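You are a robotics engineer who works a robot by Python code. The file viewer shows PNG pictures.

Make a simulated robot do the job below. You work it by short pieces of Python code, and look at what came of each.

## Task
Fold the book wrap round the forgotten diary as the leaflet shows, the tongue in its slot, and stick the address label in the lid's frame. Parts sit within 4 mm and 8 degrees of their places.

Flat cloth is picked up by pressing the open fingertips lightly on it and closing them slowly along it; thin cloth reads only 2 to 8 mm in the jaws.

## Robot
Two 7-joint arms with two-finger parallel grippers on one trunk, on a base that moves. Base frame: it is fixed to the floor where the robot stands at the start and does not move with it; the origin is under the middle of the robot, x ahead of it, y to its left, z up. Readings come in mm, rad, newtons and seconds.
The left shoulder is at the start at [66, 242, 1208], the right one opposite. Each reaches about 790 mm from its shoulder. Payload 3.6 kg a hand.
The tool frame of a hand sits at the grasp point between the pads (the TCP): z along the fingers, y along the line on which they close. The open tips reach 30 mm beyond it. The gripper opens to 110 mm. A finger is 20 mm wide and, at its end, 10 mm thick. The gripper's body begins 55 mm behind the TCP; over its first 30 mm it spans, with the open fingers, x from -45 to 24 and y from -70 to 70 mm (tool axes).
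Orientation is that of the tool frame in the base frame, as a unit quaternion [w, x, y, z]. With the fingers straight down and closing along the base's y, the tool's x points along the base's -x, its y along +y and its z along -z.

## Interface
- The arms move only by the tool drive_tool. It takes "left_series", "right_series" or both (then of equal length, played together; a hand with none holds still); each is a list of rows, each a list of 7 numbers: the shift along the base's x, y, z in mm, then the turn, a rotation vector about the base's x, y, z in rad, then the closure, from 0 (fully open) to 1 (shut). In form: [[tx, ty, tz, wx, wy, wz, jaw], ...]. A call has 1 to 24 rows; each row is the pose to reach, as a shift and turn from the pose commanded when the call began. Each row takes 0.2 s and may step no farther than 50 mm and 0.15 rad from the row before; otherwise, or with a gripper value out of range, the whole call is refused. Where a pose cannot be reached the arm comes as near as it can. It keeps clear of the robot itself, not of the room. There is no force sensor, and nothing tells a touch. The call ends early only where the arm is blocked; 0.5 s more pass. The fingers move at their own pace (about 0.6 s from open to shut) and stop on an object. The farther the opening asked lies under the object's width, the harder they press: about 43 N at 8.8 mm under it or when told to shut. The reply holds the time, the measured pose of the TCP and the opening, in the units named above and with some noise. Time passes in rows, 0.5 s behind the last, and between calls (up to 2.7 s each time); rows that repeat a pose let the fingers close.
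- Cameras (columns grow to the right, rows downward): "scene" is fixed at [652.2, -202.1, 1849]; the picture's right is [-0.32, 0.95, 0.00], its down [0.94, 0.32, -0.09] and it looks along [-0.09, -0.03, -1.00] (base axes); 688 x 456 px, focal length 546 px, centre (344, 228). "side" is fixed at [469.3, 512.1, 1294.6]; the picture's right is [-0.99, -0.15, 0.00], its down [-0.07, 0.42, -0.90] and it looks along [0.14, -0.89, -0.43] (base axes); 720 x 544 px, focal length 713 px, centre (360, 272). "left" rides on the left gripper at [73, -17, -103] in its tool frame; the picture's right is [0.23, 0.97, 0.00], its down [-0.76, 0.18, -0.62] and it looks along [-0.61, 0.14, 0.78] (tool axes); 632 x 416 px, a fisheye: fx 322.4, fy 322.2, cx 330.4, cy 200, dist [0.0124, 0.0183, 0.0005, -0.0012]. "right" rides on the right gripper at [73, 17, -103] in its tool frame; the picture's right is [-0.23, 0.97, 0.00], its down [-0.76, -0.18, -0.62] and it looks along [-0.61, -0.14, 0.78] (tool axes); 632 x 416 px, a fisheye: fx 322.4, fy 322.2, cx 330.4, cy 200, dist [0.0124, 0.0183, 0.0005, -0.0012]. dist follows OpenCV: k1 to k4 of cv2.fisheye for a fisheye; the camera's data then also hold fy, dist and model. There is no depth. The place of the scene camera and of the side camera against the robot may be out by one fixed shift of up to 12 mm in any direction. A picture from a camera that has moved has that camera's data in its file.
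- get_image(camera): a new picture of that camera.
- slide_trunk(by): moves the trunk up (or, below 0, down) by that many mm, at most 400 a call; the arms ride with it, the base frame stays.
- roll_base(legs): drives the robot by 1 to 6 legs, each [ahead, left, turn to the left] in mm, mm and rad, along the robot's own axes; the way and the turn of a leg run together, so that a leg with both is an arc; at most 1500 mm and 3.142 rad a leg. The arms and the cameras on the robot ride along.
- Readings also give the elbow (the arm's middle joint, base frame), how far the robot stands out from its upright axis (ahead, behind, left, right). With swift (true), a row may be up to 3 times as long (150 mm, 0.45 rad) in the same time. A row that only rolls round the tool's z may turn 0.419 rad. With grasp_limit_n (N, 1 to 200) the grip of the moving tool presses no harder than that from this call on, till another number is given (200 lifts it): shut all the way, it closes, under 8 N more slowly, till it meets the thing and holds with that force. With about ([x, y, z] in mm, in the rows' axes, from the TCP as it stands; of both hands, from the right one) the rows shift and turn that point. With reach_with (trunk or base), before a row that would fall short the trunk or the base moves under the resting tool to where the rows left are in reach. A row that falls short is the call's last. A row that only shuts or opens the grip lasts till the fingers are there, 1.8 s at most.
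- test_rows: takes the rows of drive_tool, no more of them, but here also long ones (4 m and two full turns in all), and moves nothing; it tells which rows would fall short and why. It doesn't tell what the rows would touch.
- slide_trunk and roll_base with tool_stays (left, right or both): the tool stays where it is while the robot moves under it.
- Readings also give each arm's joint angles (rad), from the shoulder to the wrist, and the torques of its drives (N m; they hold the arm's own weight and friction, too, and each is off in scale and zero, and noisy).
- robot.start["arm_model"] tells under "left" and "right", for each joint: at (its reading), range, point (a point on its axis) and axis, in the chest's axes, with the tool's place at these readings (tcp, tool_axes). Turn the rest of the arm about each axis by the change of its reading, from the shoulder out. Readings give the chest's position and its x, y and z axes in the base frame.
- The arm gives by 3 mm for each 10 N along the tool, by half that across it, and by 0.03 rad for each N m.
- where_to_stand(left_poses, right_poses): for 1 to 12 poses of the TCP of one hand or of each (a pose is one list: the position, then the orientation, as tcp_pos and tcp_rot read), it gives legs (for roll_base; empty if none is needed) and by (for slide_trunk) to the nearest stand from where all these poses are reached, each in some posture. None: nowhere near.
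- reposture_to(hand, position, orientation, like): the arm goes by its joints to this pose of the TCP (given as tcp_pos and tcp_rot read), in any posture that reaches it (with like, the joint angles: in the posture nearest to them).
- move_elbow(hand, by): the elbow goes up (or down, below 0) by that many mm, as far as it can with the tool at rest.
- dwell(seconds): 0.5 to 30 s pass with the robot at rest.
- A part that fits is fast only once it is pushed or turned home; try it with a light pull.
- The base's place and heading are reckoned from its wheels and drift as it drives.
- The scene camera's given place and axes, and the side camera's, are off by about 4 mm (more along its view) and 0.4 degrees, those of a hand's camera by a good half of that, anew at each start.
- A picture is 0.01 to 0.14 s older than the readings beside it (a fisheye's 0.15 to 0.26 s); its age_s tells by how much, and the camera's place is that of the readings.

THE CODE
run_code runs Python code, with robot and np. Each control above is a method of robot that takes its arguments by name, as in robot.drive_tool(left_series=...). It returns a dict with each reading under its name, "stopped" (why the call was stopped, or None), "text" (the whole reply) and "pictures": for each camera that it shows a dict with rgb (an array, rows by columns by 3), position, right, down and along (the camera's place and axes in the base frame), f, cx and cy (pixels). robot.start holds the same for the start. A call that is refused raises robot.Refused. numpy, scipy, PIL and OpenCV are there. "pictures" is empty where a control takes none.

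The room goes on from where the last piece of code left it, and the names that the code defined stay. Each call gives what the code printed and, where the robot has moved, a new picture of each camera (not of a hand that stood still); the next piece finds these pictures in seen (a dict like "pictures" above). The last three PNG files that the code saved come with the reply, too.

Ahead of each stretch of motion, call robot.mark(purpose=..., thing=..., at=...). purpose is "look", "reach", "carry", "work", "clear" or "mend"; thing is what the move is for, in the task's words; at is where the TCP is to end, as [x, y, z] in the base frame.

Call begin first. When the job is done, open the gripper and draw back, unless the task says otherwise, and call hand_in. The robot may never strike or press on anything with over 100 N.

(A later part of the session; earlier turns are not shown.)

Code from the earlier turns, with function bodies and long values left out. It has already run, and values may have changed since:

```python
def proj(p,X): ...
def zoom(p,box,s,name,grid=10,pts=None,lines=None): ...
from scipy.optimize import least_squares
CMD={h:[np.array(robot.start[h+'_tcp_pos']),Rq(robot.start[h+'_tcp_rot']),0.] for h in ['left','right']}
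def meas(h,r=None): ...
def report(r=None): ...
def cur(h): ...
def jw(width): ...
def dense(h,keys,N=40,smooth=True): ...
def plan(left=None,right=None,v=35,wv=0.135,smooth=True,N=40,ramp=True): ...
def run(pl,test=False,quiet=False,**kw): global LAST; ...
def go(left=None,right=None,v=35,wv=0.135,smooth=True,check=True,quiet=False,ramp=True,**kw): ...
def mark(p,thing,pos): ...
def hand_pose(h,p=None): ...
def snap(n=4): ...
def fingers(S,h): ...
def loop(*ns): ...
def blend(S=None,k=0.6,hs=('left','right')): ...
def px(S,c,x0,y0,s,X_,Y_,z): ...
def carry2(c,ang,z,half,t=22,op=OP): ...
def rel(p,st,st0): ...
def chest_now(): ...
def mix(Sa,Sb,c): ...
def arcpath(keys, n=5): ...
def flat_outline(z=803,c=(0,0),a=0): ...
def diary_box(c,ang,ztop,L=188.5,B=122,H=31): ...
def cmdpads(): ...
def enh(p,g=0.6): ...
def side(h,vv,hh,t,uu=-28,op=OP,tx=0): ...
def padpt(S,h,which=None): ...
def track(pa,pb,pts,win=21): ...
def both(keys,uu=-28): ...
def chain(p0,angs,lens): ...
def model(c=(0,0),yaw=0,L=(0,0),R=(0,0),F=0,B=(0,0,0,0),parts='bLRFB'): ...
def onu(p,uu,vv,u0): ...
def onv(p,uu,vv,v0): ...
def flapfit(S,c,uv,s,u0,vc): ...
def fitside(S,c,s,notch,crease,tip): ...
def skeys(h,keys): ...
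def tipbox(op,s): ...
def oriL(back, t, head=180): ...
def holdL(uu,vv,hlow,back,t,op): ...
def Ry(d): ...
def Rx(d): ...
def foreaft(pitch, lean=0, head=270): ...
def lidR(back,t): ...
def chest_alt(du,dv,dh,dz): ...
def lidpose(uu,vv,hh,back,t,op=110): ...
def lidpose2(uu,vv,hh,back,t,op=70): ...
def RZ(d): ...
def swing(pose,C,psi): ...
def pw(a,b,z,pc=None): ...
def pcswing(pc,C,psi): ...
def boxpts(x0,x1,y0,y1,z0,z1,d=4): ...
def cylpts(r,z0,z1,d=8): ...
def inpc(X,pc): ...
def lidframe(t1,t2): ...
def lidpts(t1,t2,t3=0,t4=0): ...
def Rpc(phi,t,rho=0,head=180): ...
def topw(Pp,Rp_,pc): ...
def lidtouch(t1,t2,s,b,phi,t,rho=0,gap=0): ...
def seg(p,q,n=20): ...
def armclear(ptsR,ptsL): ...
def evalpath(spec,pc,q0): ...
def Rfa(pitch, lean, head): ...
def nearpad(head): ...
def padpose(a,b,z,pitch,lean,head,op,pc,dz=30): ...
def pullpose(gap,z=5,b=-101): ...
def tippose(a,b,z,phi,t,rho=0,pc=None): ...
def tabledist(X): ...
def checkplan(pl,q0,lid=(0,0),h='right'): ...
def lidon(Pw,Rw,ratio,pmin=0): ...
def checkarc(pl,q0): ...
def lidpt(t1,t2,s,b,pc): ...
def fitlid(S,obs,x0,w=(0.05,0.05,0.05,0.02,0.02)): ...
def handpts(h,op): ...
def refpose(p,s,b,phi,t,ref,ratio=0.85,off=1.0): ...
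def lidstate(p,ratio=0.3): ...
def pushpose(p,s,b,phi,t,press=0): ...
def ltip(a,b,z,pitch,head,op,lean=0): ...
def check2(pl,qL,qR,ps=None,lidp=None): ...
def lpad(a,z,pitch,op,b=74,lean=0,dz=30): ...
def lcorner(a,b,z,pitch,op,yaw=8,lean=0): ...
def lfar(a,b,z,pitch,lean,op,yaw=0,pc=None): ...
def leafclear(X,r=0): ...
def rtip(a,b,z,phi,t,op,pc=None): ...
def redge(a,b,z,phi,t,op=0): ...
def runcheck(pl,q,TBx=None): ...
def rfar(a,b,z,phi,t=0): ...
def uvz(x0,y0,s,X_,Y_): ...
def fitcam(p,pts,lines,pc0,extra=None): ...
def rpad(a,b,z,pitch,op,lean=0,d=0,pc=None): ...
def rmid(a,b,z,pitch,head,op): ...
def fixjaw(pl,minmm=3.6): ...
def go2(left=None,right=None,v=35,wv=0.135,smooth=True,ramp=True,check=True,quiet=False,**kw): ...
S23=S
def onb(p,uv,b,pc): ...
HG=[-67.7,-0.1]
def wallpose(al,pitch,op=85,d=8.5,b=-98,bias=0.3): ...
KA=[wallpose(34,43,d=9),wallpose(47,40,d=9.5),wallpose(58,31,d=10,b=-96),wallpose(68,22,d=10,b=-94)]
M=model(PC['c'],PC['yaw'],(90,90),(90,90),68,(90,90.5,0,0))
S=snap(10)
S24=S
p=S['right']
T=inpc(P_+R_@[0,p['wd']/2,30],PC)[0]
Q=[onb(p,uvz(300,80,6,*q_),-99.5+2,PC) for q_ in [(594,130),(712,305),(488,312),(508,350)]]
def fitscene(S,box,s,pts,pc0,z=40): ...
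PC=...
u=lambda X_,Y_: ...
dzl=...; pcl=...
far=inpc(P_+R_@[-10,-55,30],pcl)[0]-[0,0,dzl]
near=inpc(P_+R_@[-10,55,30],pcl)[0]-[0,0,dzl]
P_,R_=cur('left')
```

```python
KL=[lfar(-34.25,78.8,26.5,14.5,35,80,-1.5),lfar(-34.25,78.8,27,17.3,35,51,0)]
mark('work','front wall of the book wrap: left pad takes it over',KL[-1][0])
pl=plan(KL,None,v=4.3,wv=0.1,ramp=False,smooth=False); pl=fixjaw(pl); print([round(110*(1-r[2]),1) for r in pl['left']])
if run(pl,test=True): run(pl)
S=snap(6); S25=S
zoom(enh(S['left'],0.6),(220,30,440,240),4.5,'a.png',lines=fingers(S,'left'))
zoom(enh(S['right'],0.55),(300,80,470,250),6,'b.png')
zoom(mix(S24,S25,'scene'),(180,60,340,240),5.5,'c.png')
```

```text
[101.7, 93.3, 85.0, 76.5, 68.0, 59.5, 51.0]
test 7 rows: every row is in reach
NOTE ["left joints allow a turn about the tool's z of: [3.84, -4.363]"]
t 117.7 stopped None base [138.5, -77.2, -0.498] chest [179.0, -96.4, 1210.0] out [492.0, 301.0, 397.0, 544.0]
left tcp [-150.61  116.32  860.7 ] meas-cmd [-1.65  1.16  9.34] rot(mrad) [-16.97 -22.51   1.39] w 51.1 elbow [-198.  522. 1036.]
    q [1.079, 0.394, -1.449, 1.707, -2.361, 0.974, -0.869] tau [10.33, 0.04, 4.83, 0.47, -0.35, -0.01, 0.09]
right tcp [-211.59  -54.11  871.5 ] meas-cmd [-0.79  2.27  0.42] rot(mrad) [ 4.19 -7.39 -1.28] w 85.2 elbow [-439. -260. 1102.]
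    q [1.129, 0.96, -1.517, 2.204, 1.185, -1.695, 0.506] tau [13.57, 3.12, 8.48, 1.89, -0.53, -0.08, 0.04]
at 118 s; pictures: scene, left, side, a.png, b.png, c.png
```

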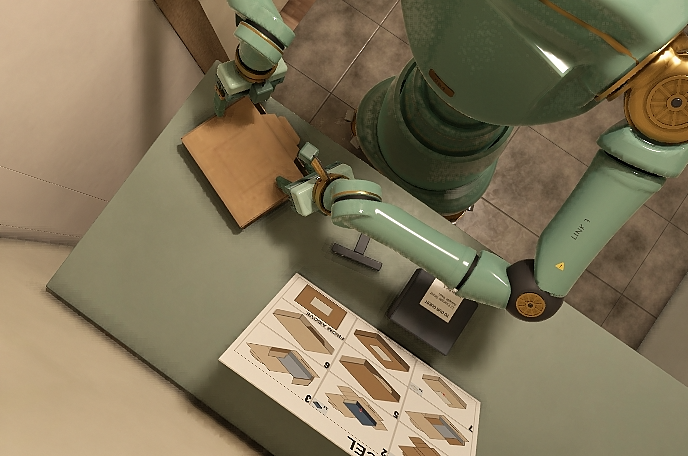

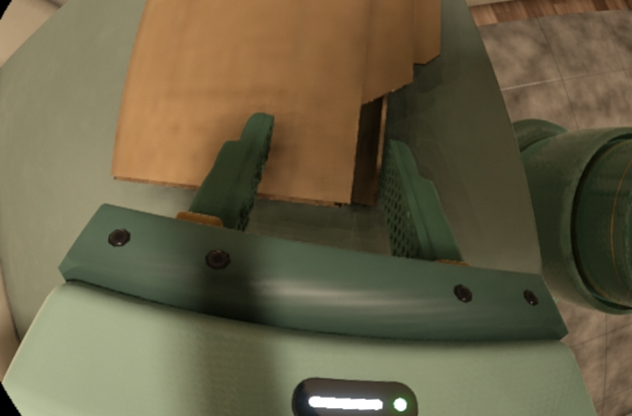

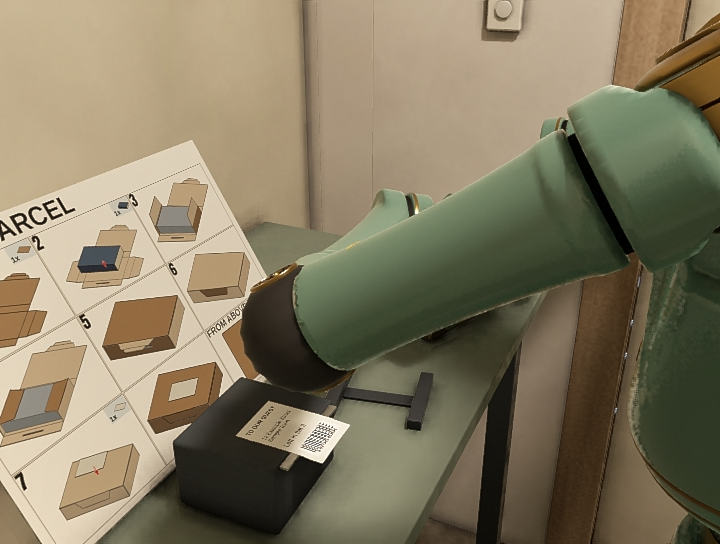

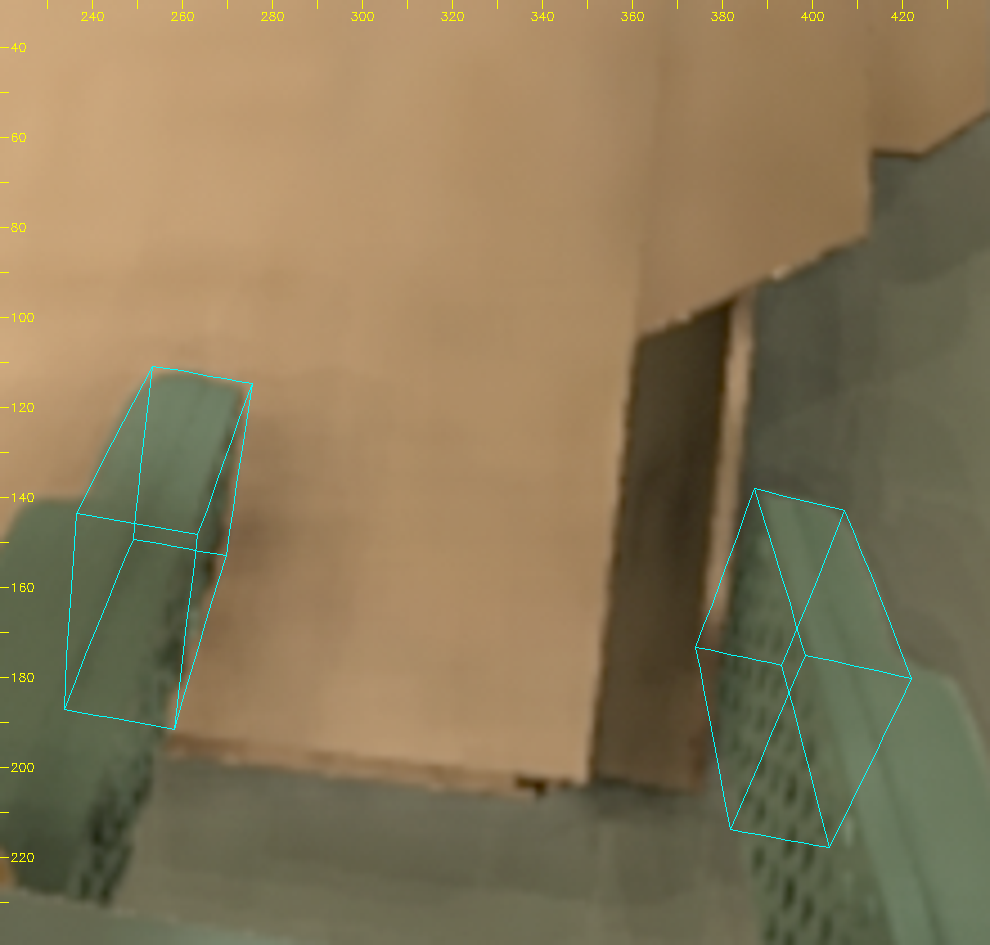

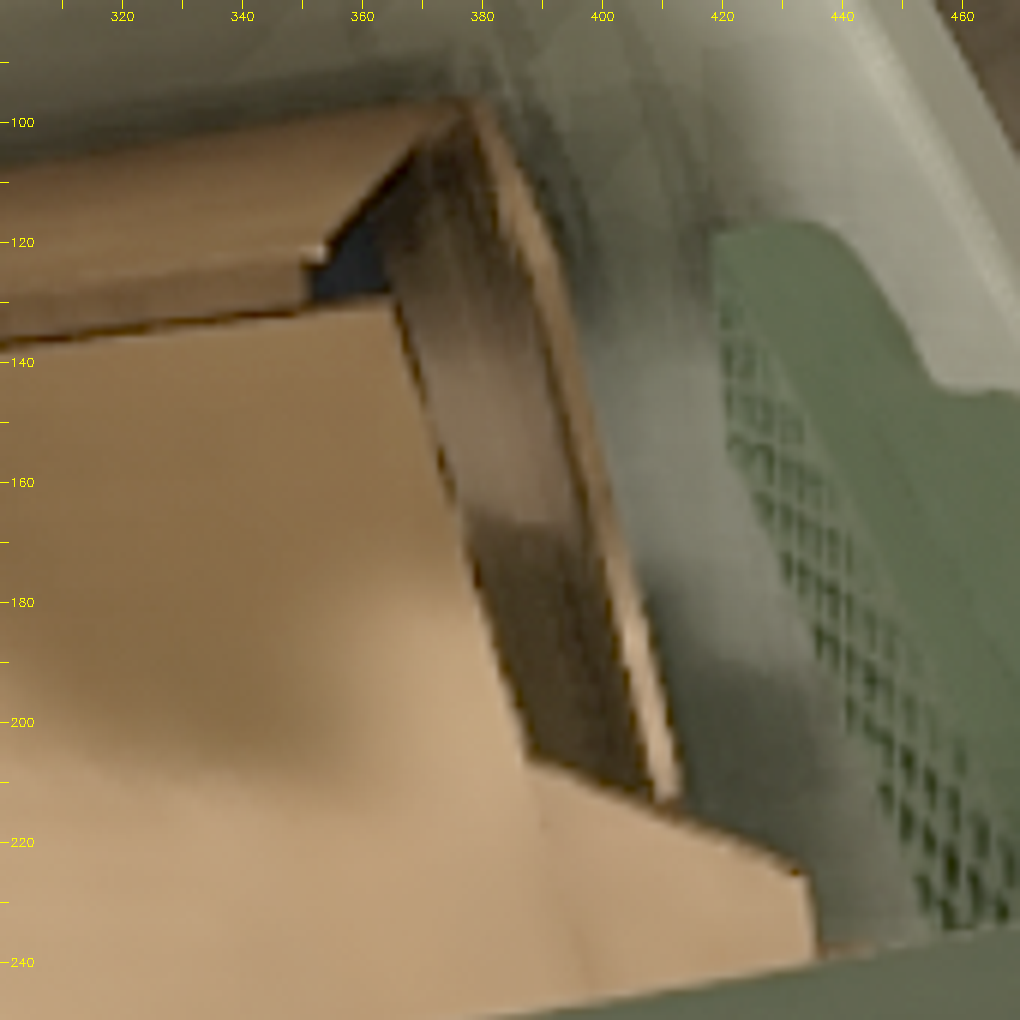

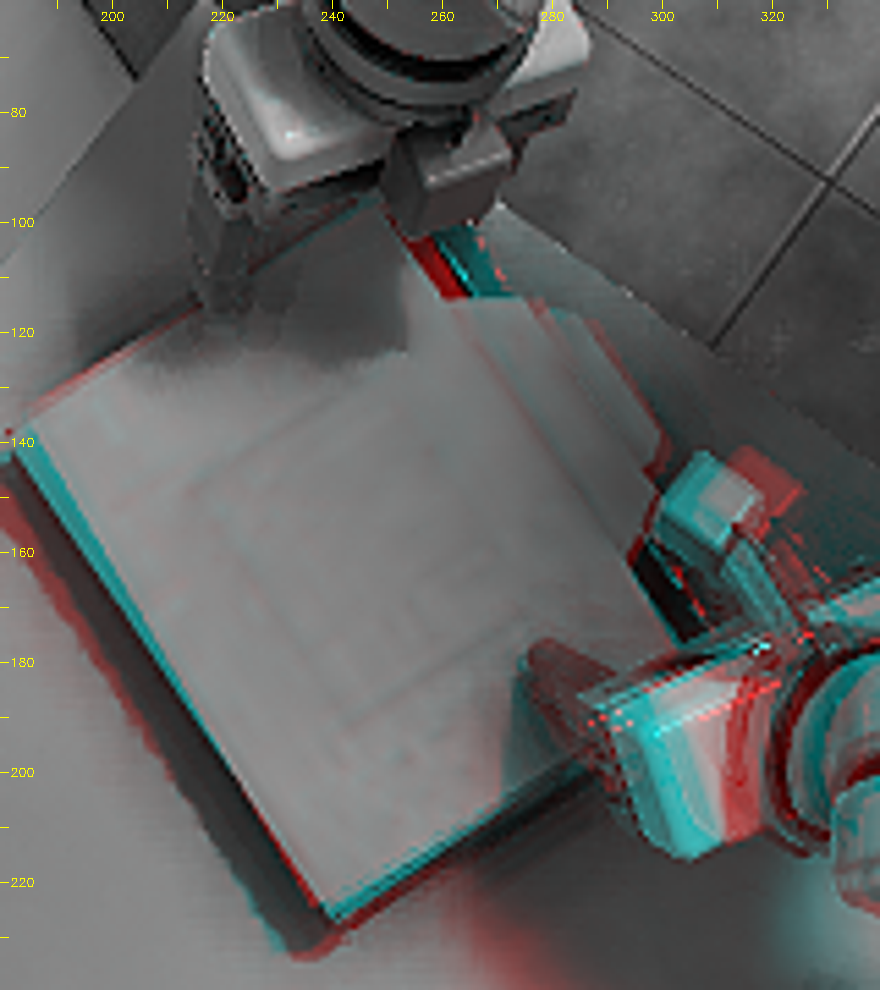

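```python
PCh=dict(PC)   # frame in which the left hand's poses were given
KL=[lfar(-34.25,78.8,30.5,17.3,35,51),lfar(-34.25,78.8,33.6,17.6,35,51),lfar(-34.25,78.8,33.8,17.8,35,46.5),lfar(-34.25,78.8,33.8,17.8,35,42.5),lfar(-34.25,78.8,33.8,17.8,35,42.5)]
pl={'left':KL}
if run(pl,test=True): run(pl)
S=snap(6); S26=S
zoom(enh(S['left'],0.6),(220,30,440,240),4.5,'a.png')
zoom(enh(S['right'],0.55),(300,80,470,250),6,'b.png')
zoom(mix(S25,S26,'scene'),(175,60,335,240),5.5,'c.png')
```

```text
test 5 rows: every row is in reach
NOTE ["left joints allow a turn about the tool's z of: [3.84, -4.363]"]
t 119.1 stopped None base [138.5, -77.2, -0.498] chest [179.3, -97.7, 1210.0] out [497.0, 301.0, 394.0, 544.0]
left tcp [-144.78  115.34  863.2 ] meas-cmd [0.63 1.74 4.04] rot(mrad) [ -5.29 -22.39   7.26] w 43.6 elbow [-194.  516. 1043.]
    q [1.093, 0.387, -1.449, 1.702, -2.37, 0.988, -0.86] tau [13.34, -1.93, 8.21, 3.99, -0.02, -0.78, -0.01]
right tcp [-210.9   -56.09  869.7 ] meas-cmd [-0.1   0.28 -1.38] rot(mrad) [ 5.43 -5.82  0.67] w 85.2 elbow [-439. -260. 1102.]
    q [1.131, 0.962, -1.517, 2.204, 1.185, -1.695, 0.506] tau [13.88, 2.66, 8.4, 2.09, -0.56, -0.19, 0.04]
at 119 s; pictures: scene, left, side, a.png, b.png, c.png
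```

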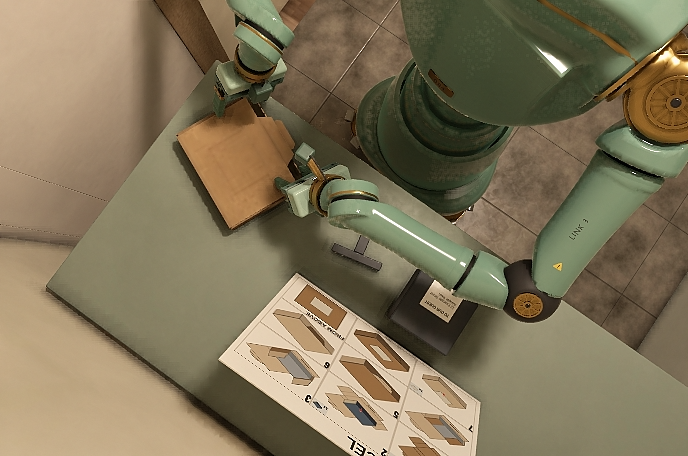

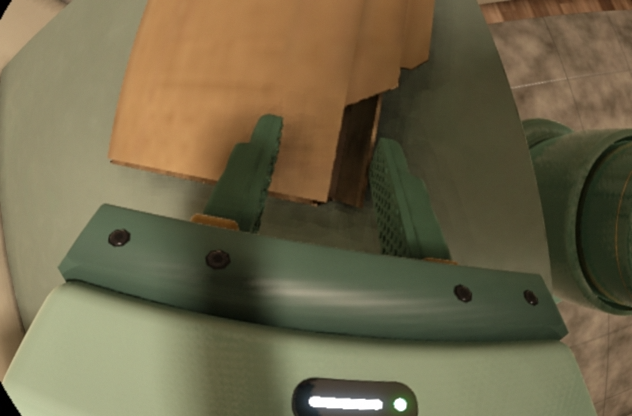

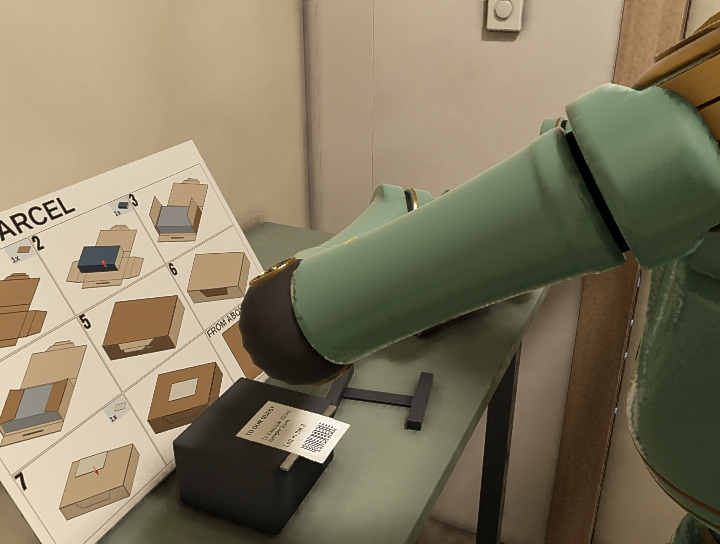

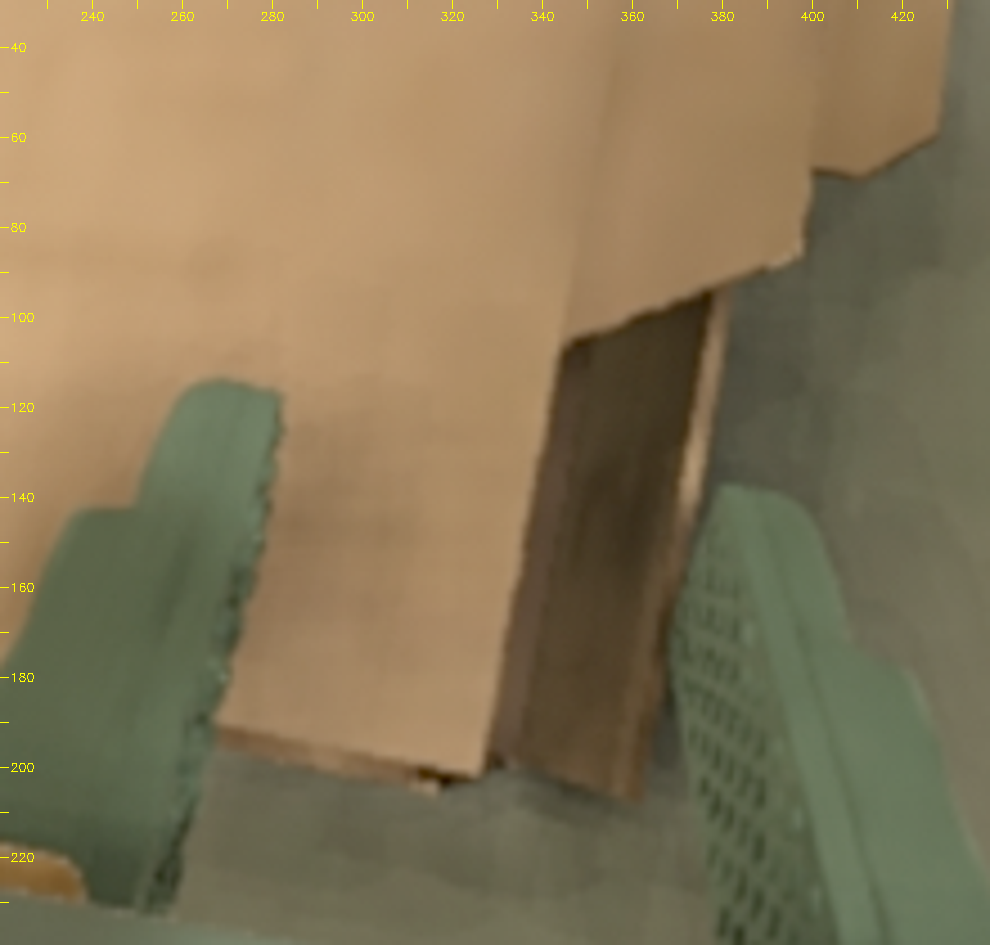

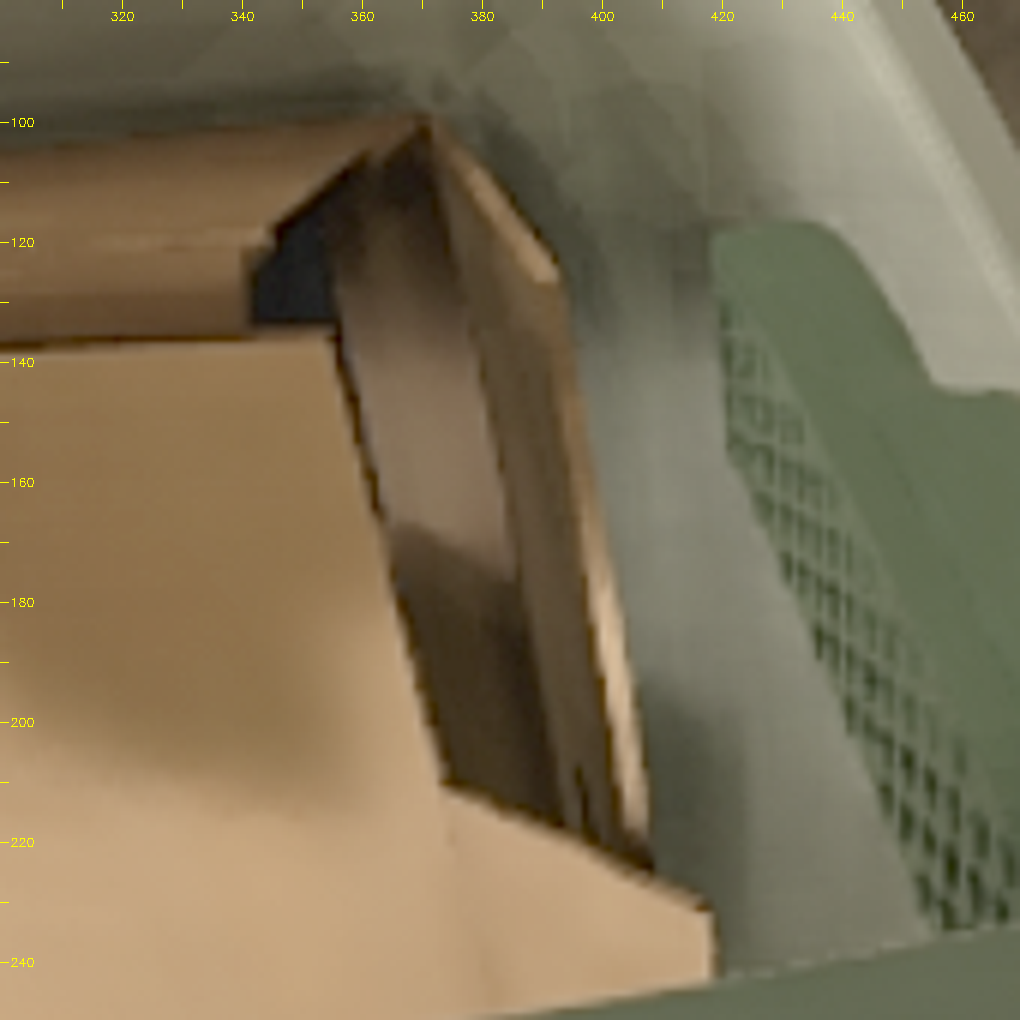

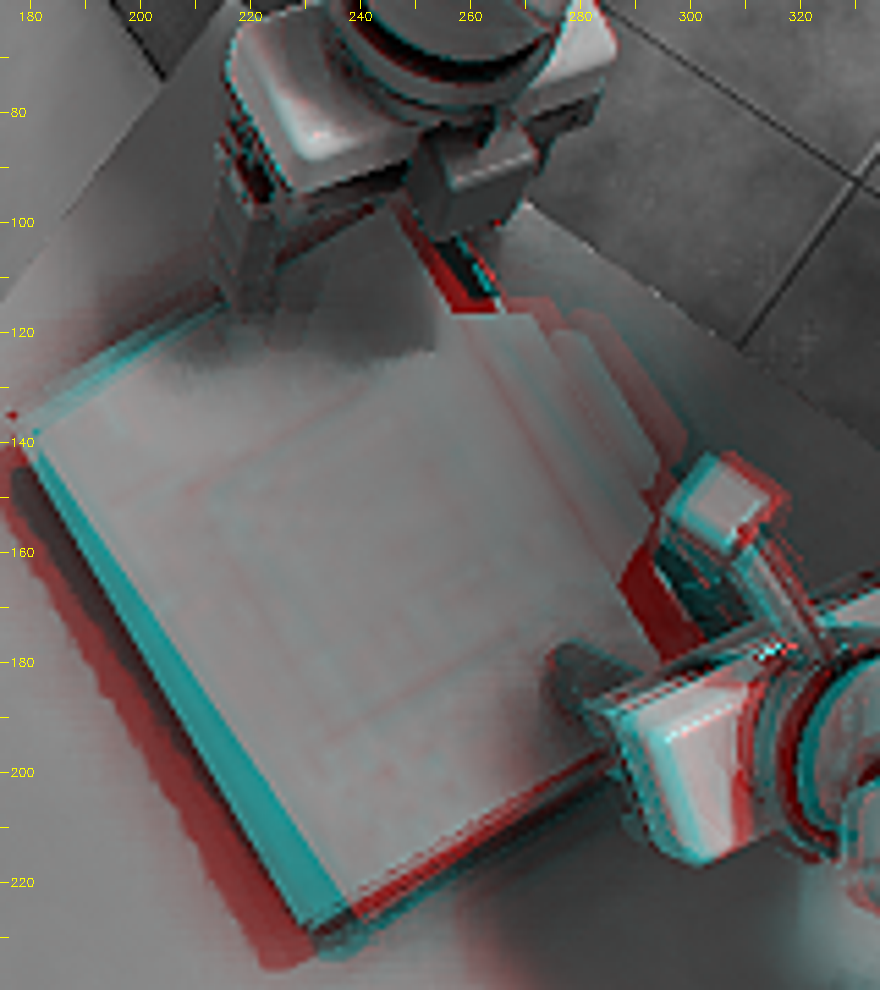

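```python
S=snap(10); S26=S
zoom(enh(S['scene'],0.7),(170,85,330,245),6,'c.png')
def rightside(S,pc,hinge,walltop,lid,fwtop):
    p=S['right']
    def f(x):
        pcx=dict(c=pc['c']+RZ(pc['yaw'])[:2,:2]@x[:2],yaw=pc['yaw']); w_,al=np.radians(x[3:5])
        X=[(-72.7,-99.8,0),(-71.7,-100.5-36.5*np.cos(w_),36.5*np.sin(w_)),(x[5],-99.3,x[6]),(-72.7-38.7*np.cos(al),-99.3,38.7*np.sin(al))]
        r=np.concatenate([proj(p,pw(a,b,z+x[2],pcx))[0]-uv for (a,b,z),uv in zip(X,(hinge,walltop,lid,fwtop))])
        return np.concatenate([r,[0.3*x[1],0.3*(x[2]+3)]])
    s=least_squares(f,[0,0,-3,88,65,-76,40]); print('da db dz',s.x[:3].round(1),'right wall %.1f front wall %.1f lid edge a %.1f z %.1f'%tuple(s.x[3:]),s.fun.round(1))
PC=fitscene(S,(175,60),5.5,[],PC) if False else PC
```

```text
at 119 s; pictures: c.png
```

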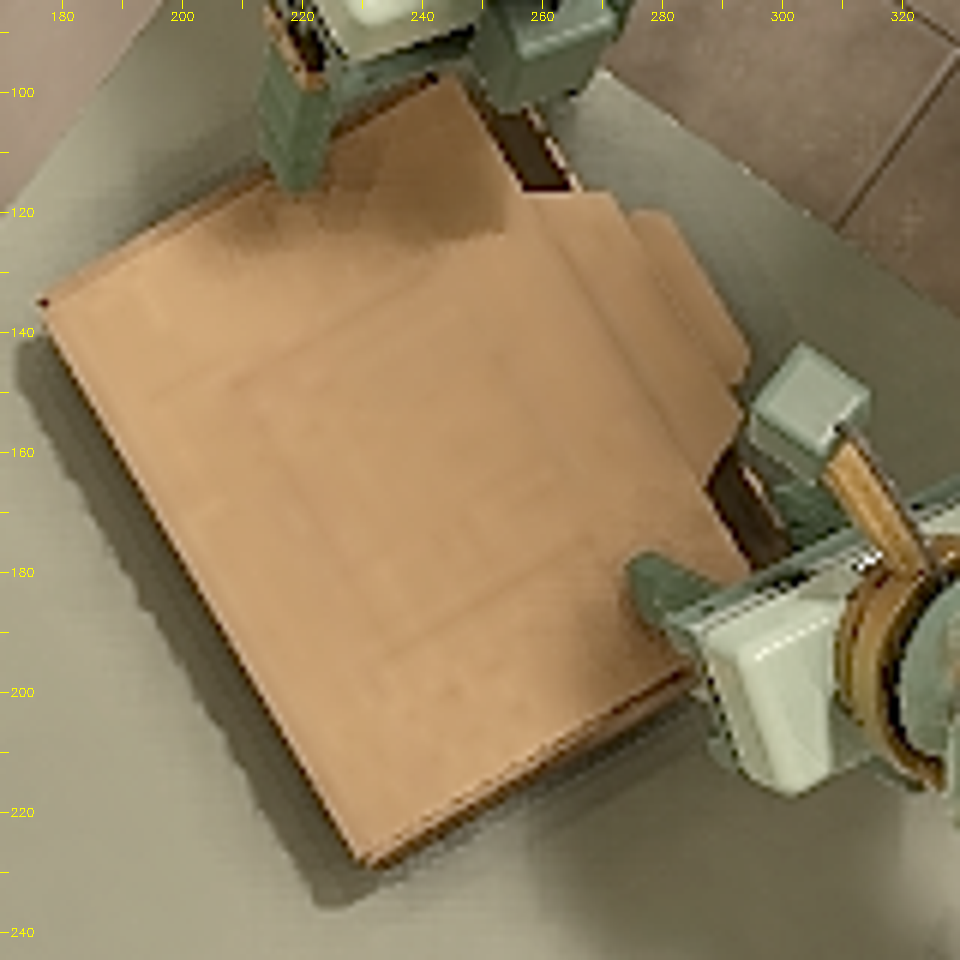

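```python
import inspect,time
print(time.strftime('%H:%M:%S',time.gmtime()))
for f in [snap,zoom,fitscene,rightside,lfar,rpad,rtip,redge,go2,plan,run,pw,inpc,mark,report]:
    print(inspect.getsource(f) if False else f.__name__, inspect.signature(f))
S27=snap(6)
from PIL import Image
for k in S27: print(k, S27[k]['rgb'].shape)
zoom(S27['scene'],(170,85,300,240),6,'a.png')
Image.fromarray(S27['right']['rgb'].astype('uint8')).resize((1264,832),Image.BICUBIC).save('b.png')
Image.fromarray(S27['left']['rgb'].astype('uint8')).resize((1264,832),Image.BICUBIC).save('c.png')
print(PC, CMD)
```

```text
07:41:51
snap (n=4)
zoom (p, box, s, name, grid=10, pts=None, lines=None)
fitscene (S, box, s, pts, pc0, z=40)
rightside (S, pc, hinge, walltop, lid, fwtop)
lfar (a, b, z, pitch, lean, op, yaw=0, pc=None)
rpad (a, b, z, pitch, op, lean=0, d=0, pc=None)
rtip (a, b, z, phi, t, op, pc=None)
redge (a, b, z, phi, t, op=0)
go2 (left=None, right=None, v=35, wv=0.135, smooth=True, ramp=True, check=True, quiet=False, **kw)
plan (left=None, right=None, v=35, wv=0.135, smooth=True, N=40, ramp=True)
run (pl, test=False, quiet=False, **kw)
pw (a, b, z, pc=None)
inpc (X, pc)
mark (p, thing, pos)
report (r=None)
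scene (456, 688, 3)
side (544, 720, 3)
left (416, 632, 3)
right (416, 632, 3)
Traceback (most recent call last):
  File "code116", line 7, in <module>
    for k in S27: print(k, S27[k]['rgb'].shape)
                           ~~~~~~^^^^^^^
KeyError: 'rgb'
at 119 s; pictures: none, as the robot has not moved
```

```python
print(S27.keys())
zoom(S27['scene'],(170,85,300,240),6,'a.png')
Image.fromarray(S27['right']['rgb'].astype('uint8')).resize((1264,832),Image.BICUBIC).save('b.png')
Image.fromarray(S27['left']['rgb'].astype('uint8')).resize((1264,832),Image.BICUBIC).save('c.png')
print(PC, CMD)
```

```text
dict_keys(['scene', 'side', 'left', 'right', 'REG'])
{'c': array([-122.49,    7.54]), 'yaw': -23.777947107575013} {'left': [array([ 505.2 , -335.69,  859.16]), array([[-0.66, -0.73, -0.18],
       [-0.51,  0.62, -0.6 ],
       [ 0.55, -0.31, -0.78]]), 0.6136363636363636], 'right': [array([ 394.11, -480.  ,  871.08]), array([[-0.67, -0.69,  0.28],
       [-0.75,  0.62, -0.25],
       [-0.  , -0.37, -0.93]]), 0.2272727272727273]}
at 119 s; pictures: a.png, b.png, c.png
```

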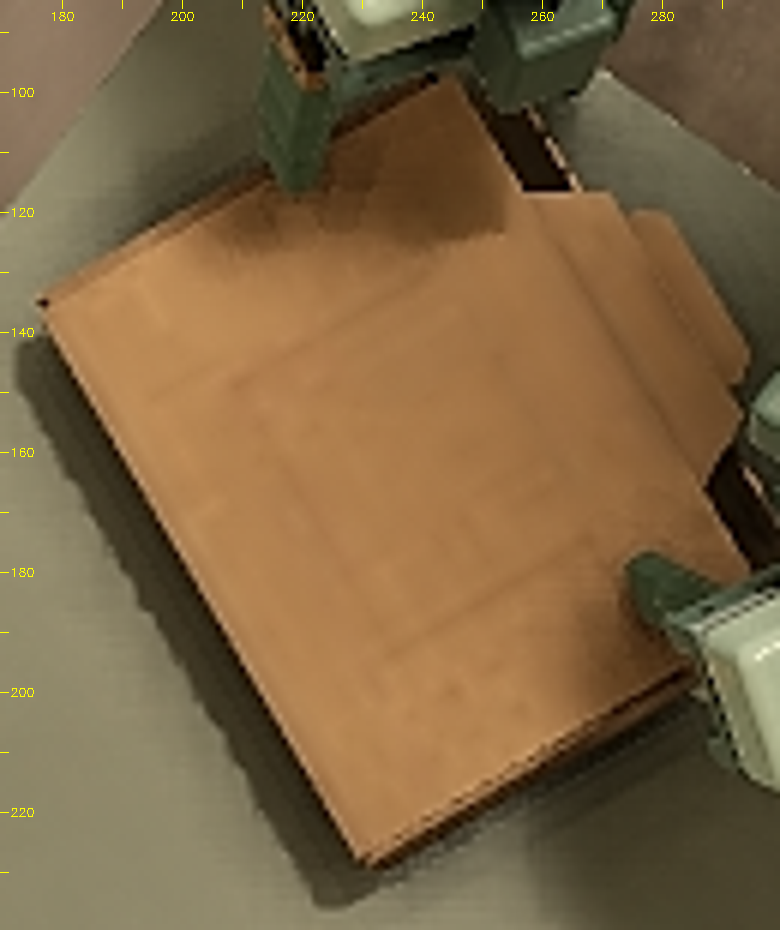

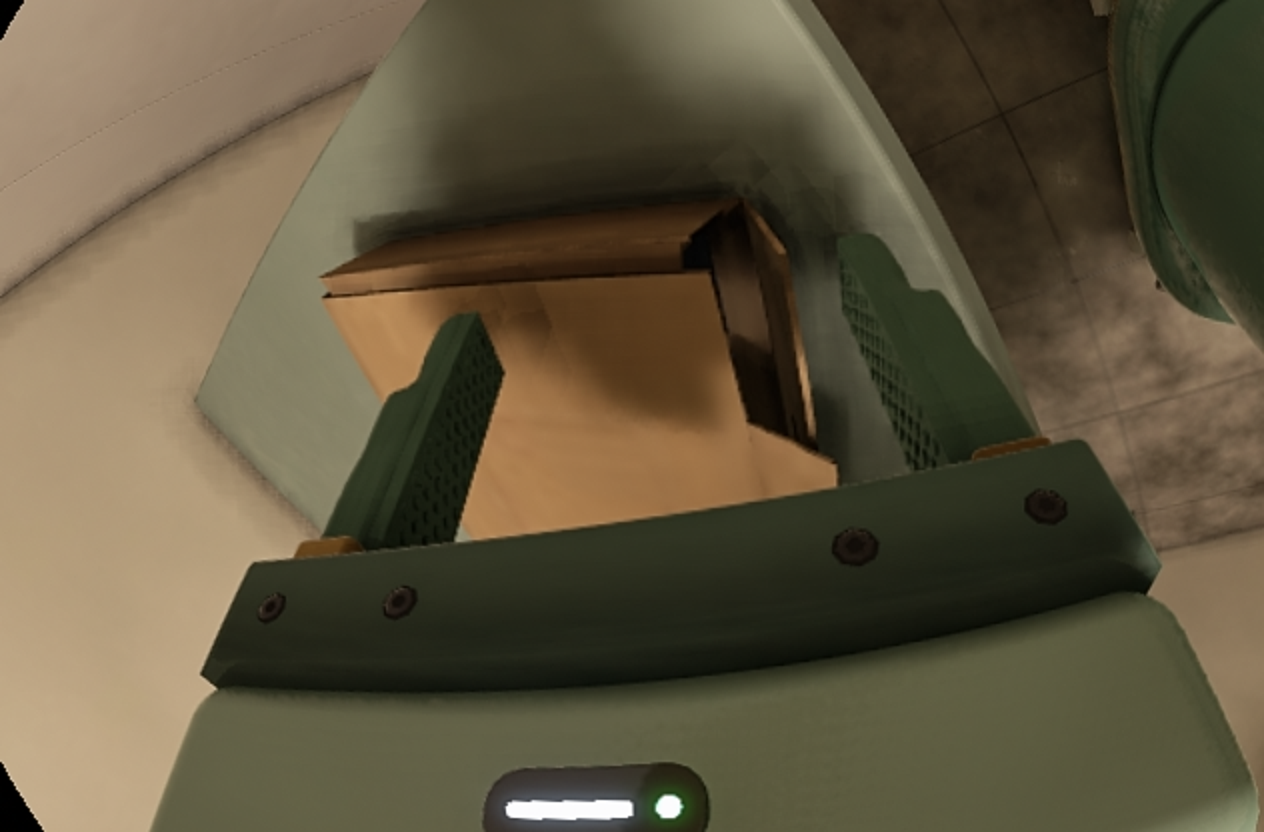

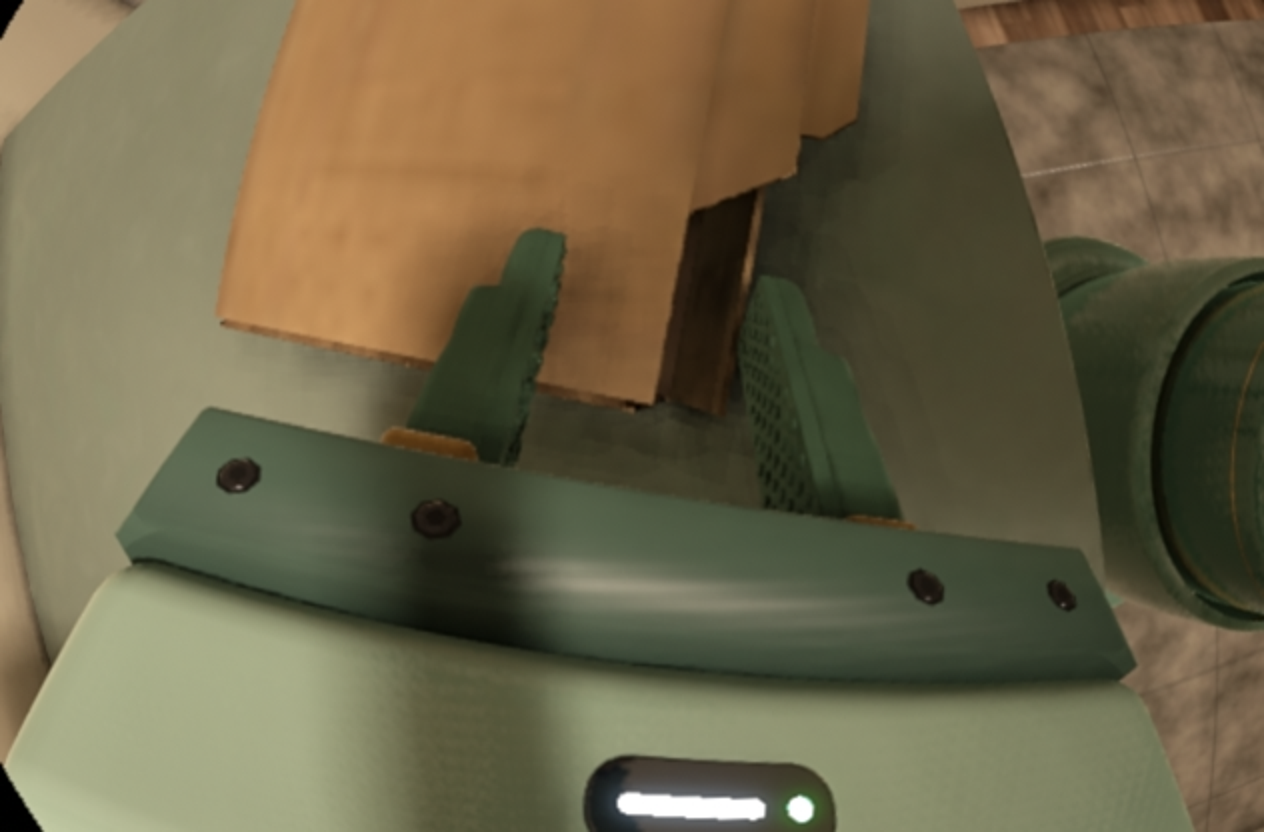

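```python
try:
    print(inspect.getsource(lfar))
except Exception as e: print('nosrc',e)
PCn=fitscene(S27,(170,85),6,[((74.3,-99.3),(42,318)),((74.3,99.3),(365,858)),((-75.5,-52),(523,193)),((-75.5,52),(707,483))],PC)
print(PCn)
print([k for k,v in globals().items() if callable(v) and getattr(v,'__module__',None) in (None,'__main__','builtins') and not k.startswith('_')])
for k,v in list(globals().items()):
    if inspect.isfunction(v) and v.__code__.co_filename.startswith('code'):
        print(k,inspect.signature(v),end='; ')
```

```text
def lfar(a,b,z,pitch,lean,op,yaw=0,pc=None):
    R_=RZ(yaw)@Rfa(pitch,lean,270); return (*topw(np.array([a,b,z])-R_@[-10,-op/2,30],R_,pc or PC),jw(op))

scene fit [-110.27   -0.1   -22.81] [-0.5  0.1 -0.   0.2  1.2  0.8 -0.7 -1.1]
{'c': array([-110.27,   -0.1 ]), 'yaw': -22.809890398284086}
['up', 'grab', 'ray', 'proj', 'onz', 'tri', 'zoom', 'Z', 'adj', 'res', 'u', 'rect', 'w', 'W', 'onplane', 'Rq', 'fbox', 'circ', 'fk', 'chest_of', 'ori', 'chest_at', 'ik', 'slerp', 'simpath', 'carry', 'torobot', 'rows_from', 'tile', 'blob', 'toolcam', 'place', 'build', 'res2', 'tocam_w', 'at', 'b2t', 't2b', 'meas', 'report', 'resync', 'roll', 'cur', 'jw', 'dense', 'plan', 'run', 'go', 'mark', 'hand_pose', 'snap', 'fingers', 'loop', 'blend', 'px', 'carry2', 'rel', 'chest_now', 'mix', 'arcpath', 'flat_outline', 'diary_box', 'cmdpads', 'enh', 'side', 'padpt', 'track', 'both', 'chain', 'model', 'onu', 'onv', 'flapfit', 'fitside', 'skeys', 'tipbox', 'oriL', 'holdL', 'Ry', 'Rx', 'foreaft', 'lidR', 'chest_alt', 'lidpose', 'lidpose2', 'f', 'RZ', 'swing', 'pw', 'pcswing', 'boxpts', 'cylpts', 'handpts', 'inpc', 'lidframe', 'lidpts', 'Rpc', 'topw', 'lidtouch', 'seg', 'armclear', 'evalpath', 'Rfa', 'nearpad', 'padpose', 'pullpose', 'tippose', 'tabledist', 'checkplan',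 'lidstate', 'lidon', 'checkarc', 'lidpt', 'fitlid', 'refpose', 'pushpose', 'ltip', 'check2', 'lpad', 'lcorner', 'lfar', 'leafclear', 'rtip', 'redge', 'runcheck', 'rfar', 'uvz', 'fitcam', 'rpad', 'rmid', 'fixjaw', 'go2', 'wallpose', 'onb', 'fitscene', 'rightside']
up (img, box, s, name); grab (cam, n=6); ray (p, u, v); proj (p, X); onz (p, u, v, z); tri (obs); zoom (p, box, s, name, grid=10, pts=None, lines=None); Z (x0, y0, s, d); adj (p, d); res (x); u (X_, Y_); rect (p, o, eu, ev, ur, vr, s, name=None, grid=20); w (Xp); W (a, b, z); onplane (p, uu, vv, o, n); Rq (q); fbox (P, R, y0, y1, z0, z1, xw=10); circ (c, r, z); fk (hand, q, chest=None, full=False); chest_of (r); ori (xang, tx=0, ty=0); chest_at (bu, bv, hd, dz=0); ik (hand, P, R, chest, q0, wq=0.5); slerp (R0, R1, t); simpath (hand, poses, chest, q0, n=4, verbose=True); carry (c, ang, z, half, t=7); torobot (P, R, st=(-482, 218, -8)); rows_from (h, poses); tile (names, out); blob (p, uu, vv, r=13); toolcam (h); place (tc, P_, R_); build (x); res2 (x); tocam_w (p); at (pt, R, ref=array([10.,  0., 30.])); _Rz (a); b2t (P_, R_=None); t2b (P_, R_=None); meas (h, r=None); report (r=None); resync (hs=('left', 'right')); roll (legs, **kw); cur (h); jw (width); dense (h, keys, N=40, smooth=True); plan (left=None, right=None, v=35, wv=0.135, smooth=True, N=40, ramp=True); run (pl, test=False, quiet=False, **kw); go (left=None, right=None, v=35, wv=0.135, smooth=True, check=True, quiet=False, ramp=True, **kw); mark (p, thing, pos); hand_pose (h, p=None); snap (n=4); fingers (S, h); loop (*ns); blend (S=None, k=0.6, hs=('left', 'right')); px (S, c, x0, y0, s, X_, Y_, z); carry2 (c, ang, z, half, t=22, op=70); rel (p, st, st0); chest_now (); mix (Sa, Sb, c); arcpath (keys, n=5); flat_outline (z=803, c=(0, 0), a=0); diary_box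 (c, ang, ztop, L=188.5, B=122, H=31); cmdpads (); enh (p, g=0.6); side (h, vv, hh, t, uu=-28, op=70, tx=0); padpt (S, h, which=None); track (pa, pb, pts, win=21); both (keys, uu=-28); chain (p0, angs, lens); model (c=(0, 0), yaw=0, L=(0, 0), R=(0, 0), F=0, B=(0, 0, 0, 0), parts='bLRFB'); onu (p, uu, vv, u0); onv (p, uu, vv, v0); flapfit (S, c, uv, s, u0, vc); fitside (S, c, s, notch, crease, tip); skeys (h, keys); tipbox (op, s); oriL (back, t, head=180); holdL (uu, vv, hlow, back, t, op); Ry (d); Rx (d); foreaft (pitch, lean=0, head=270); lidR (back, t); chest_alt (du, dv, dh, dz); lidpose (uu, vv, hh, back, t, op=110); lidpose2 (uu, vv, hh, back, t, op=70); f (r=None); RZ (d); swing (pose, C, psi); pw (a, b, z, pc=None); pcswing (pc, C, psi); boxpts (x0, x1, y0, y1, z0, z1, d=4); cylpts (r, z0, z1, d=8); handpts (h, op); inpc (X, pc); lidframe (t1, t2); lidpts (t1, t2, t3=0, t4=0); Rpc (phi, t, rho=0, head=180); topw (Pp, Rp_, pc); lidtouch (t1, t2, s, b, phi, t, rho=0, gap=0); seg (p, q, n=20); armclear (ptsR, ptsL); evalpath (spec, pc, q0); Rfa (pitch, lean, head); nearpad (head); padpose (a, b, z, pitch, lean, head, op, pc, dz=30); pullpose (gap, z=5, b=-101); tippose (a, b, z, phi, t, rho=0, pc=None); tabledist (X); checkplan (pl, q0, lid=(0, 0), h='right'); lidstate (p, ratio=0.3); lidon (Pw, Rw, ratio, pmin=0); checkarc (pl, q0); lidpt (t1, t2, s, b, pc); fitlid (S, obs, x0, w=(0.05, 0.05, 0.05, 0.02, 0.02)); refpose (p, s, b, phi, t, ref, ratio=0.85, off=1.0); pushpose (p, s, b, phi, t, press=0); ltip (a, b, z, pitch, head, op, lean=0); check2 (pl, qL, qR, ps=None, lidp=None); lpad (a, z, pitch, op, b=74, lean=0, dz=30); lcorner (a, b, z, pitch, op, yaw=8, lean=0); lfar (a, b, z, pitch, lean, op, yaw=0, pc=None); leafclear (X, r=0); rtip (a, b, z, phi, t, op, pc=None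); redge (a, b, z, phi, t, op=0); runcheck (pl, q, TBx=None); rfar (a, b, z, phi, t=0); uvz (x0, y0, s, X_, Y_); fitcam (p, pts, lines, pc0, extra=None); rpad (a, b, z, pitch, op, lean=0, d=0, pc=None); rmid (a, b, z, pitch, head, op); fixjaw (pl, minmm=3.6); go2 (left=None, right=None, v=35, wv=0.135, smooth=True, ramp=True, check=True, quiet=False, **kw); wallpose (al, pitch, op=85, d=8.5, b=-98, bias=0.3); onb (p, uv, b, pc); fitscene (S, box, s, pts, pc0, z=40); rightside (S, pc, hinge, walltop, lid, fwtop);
at 119 s; pictures: none, as the robot has not moved
```

```python
PC=PCn
rightside(S27,PC,*[uvz(300,80,6,*q) for q in [(422,120),(265,238),(335,338),(555,280)]])
M=model(PC['c'],PC['yaw'],L=(90,90),R=(85,95),F=60,B=(90,90,0,0))
zoom(S27['right'],(140,80,450,290),4,'a.png',lines=M+fingers(S27,'right'))
zoom(S27['left'],(230,20,460,250),5,'b.png',lines=M+fingers(S27,'left'))
Image.fromarray(S27['side']['rgb']).resize((1440,1088),Image.BICUBIC).save('c.png')
for h in ['left','right']:
    P_,R_=cur(h); op=110*(1-CMD[h][2])
    print(h,'op',op,'far',inpc(P_+R_@[-10,-op/2,30],PC).round(1),inpc(P_+R_@[10,-op/2,30],PC).round(1),'near',inpc(P_+R_@[-10,op/2,30],PC).round(1),inpc(P_+R_@[10,op/2,30],PC).round(1))
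report()
```

```text
da db dz [ 4.   0.9 -4.2] right wall 81.7 front wall 58.8 lid edge a -77.4 z 40.6 [ 0.  -0.5 -0.2  0.   0.   0.   0.1  0.4  0.3 -0.4]
left op 42.5 far [[-47.1  81.7  33.8]] [[-50.9  65.3  44.7]] near [[-87.6  82.4  20.8]] [[-91.4  66.   31.7]]
right op 85.0 far [[-19.8 -83.   56.2]] [[ -20.7 -102.9   56.2]] near [[-98.6 -79.7  24.3]] [[-99.4 -99.7  24.3]]
t 119.1 stopped None base [138.5, -77.2, -0.498] chest [179.3, -97.7, 1210.0] out [497.0, 301.0, 394.0, 544.0]
left tcp [-144.78  115.34  863.2 ] meas-cmd [0.63 1.74 4.04] rot(mrad) [ -5.29 -22.39   7.26] w 43.6 elbow [-194.  516. 1043.]
    q [1.093, 0.387, -1.449, 1.702, -2.37, 0.988, -0.86] tau [13.34, -1.93, 8.21, 3.99, -0.02, -0.78, -0.01]
right tcp [-210.9   -56.09  869.7 ] meas-cmd [-0.1   0.28 -1.38] rot(mrad) [ 5.43 -5.82  0.67] w 85.2 elbow [-439. -260. 1102.]
    q [1.131, 0.962, -1.517, 2.204, 1.185, -1.695, 0.506] tau [13.88, 2.66, 8.4, 2.09, -0.56, -0.19, 0.04]
at 119 s; pictures: a.png, b.png, c.png
```

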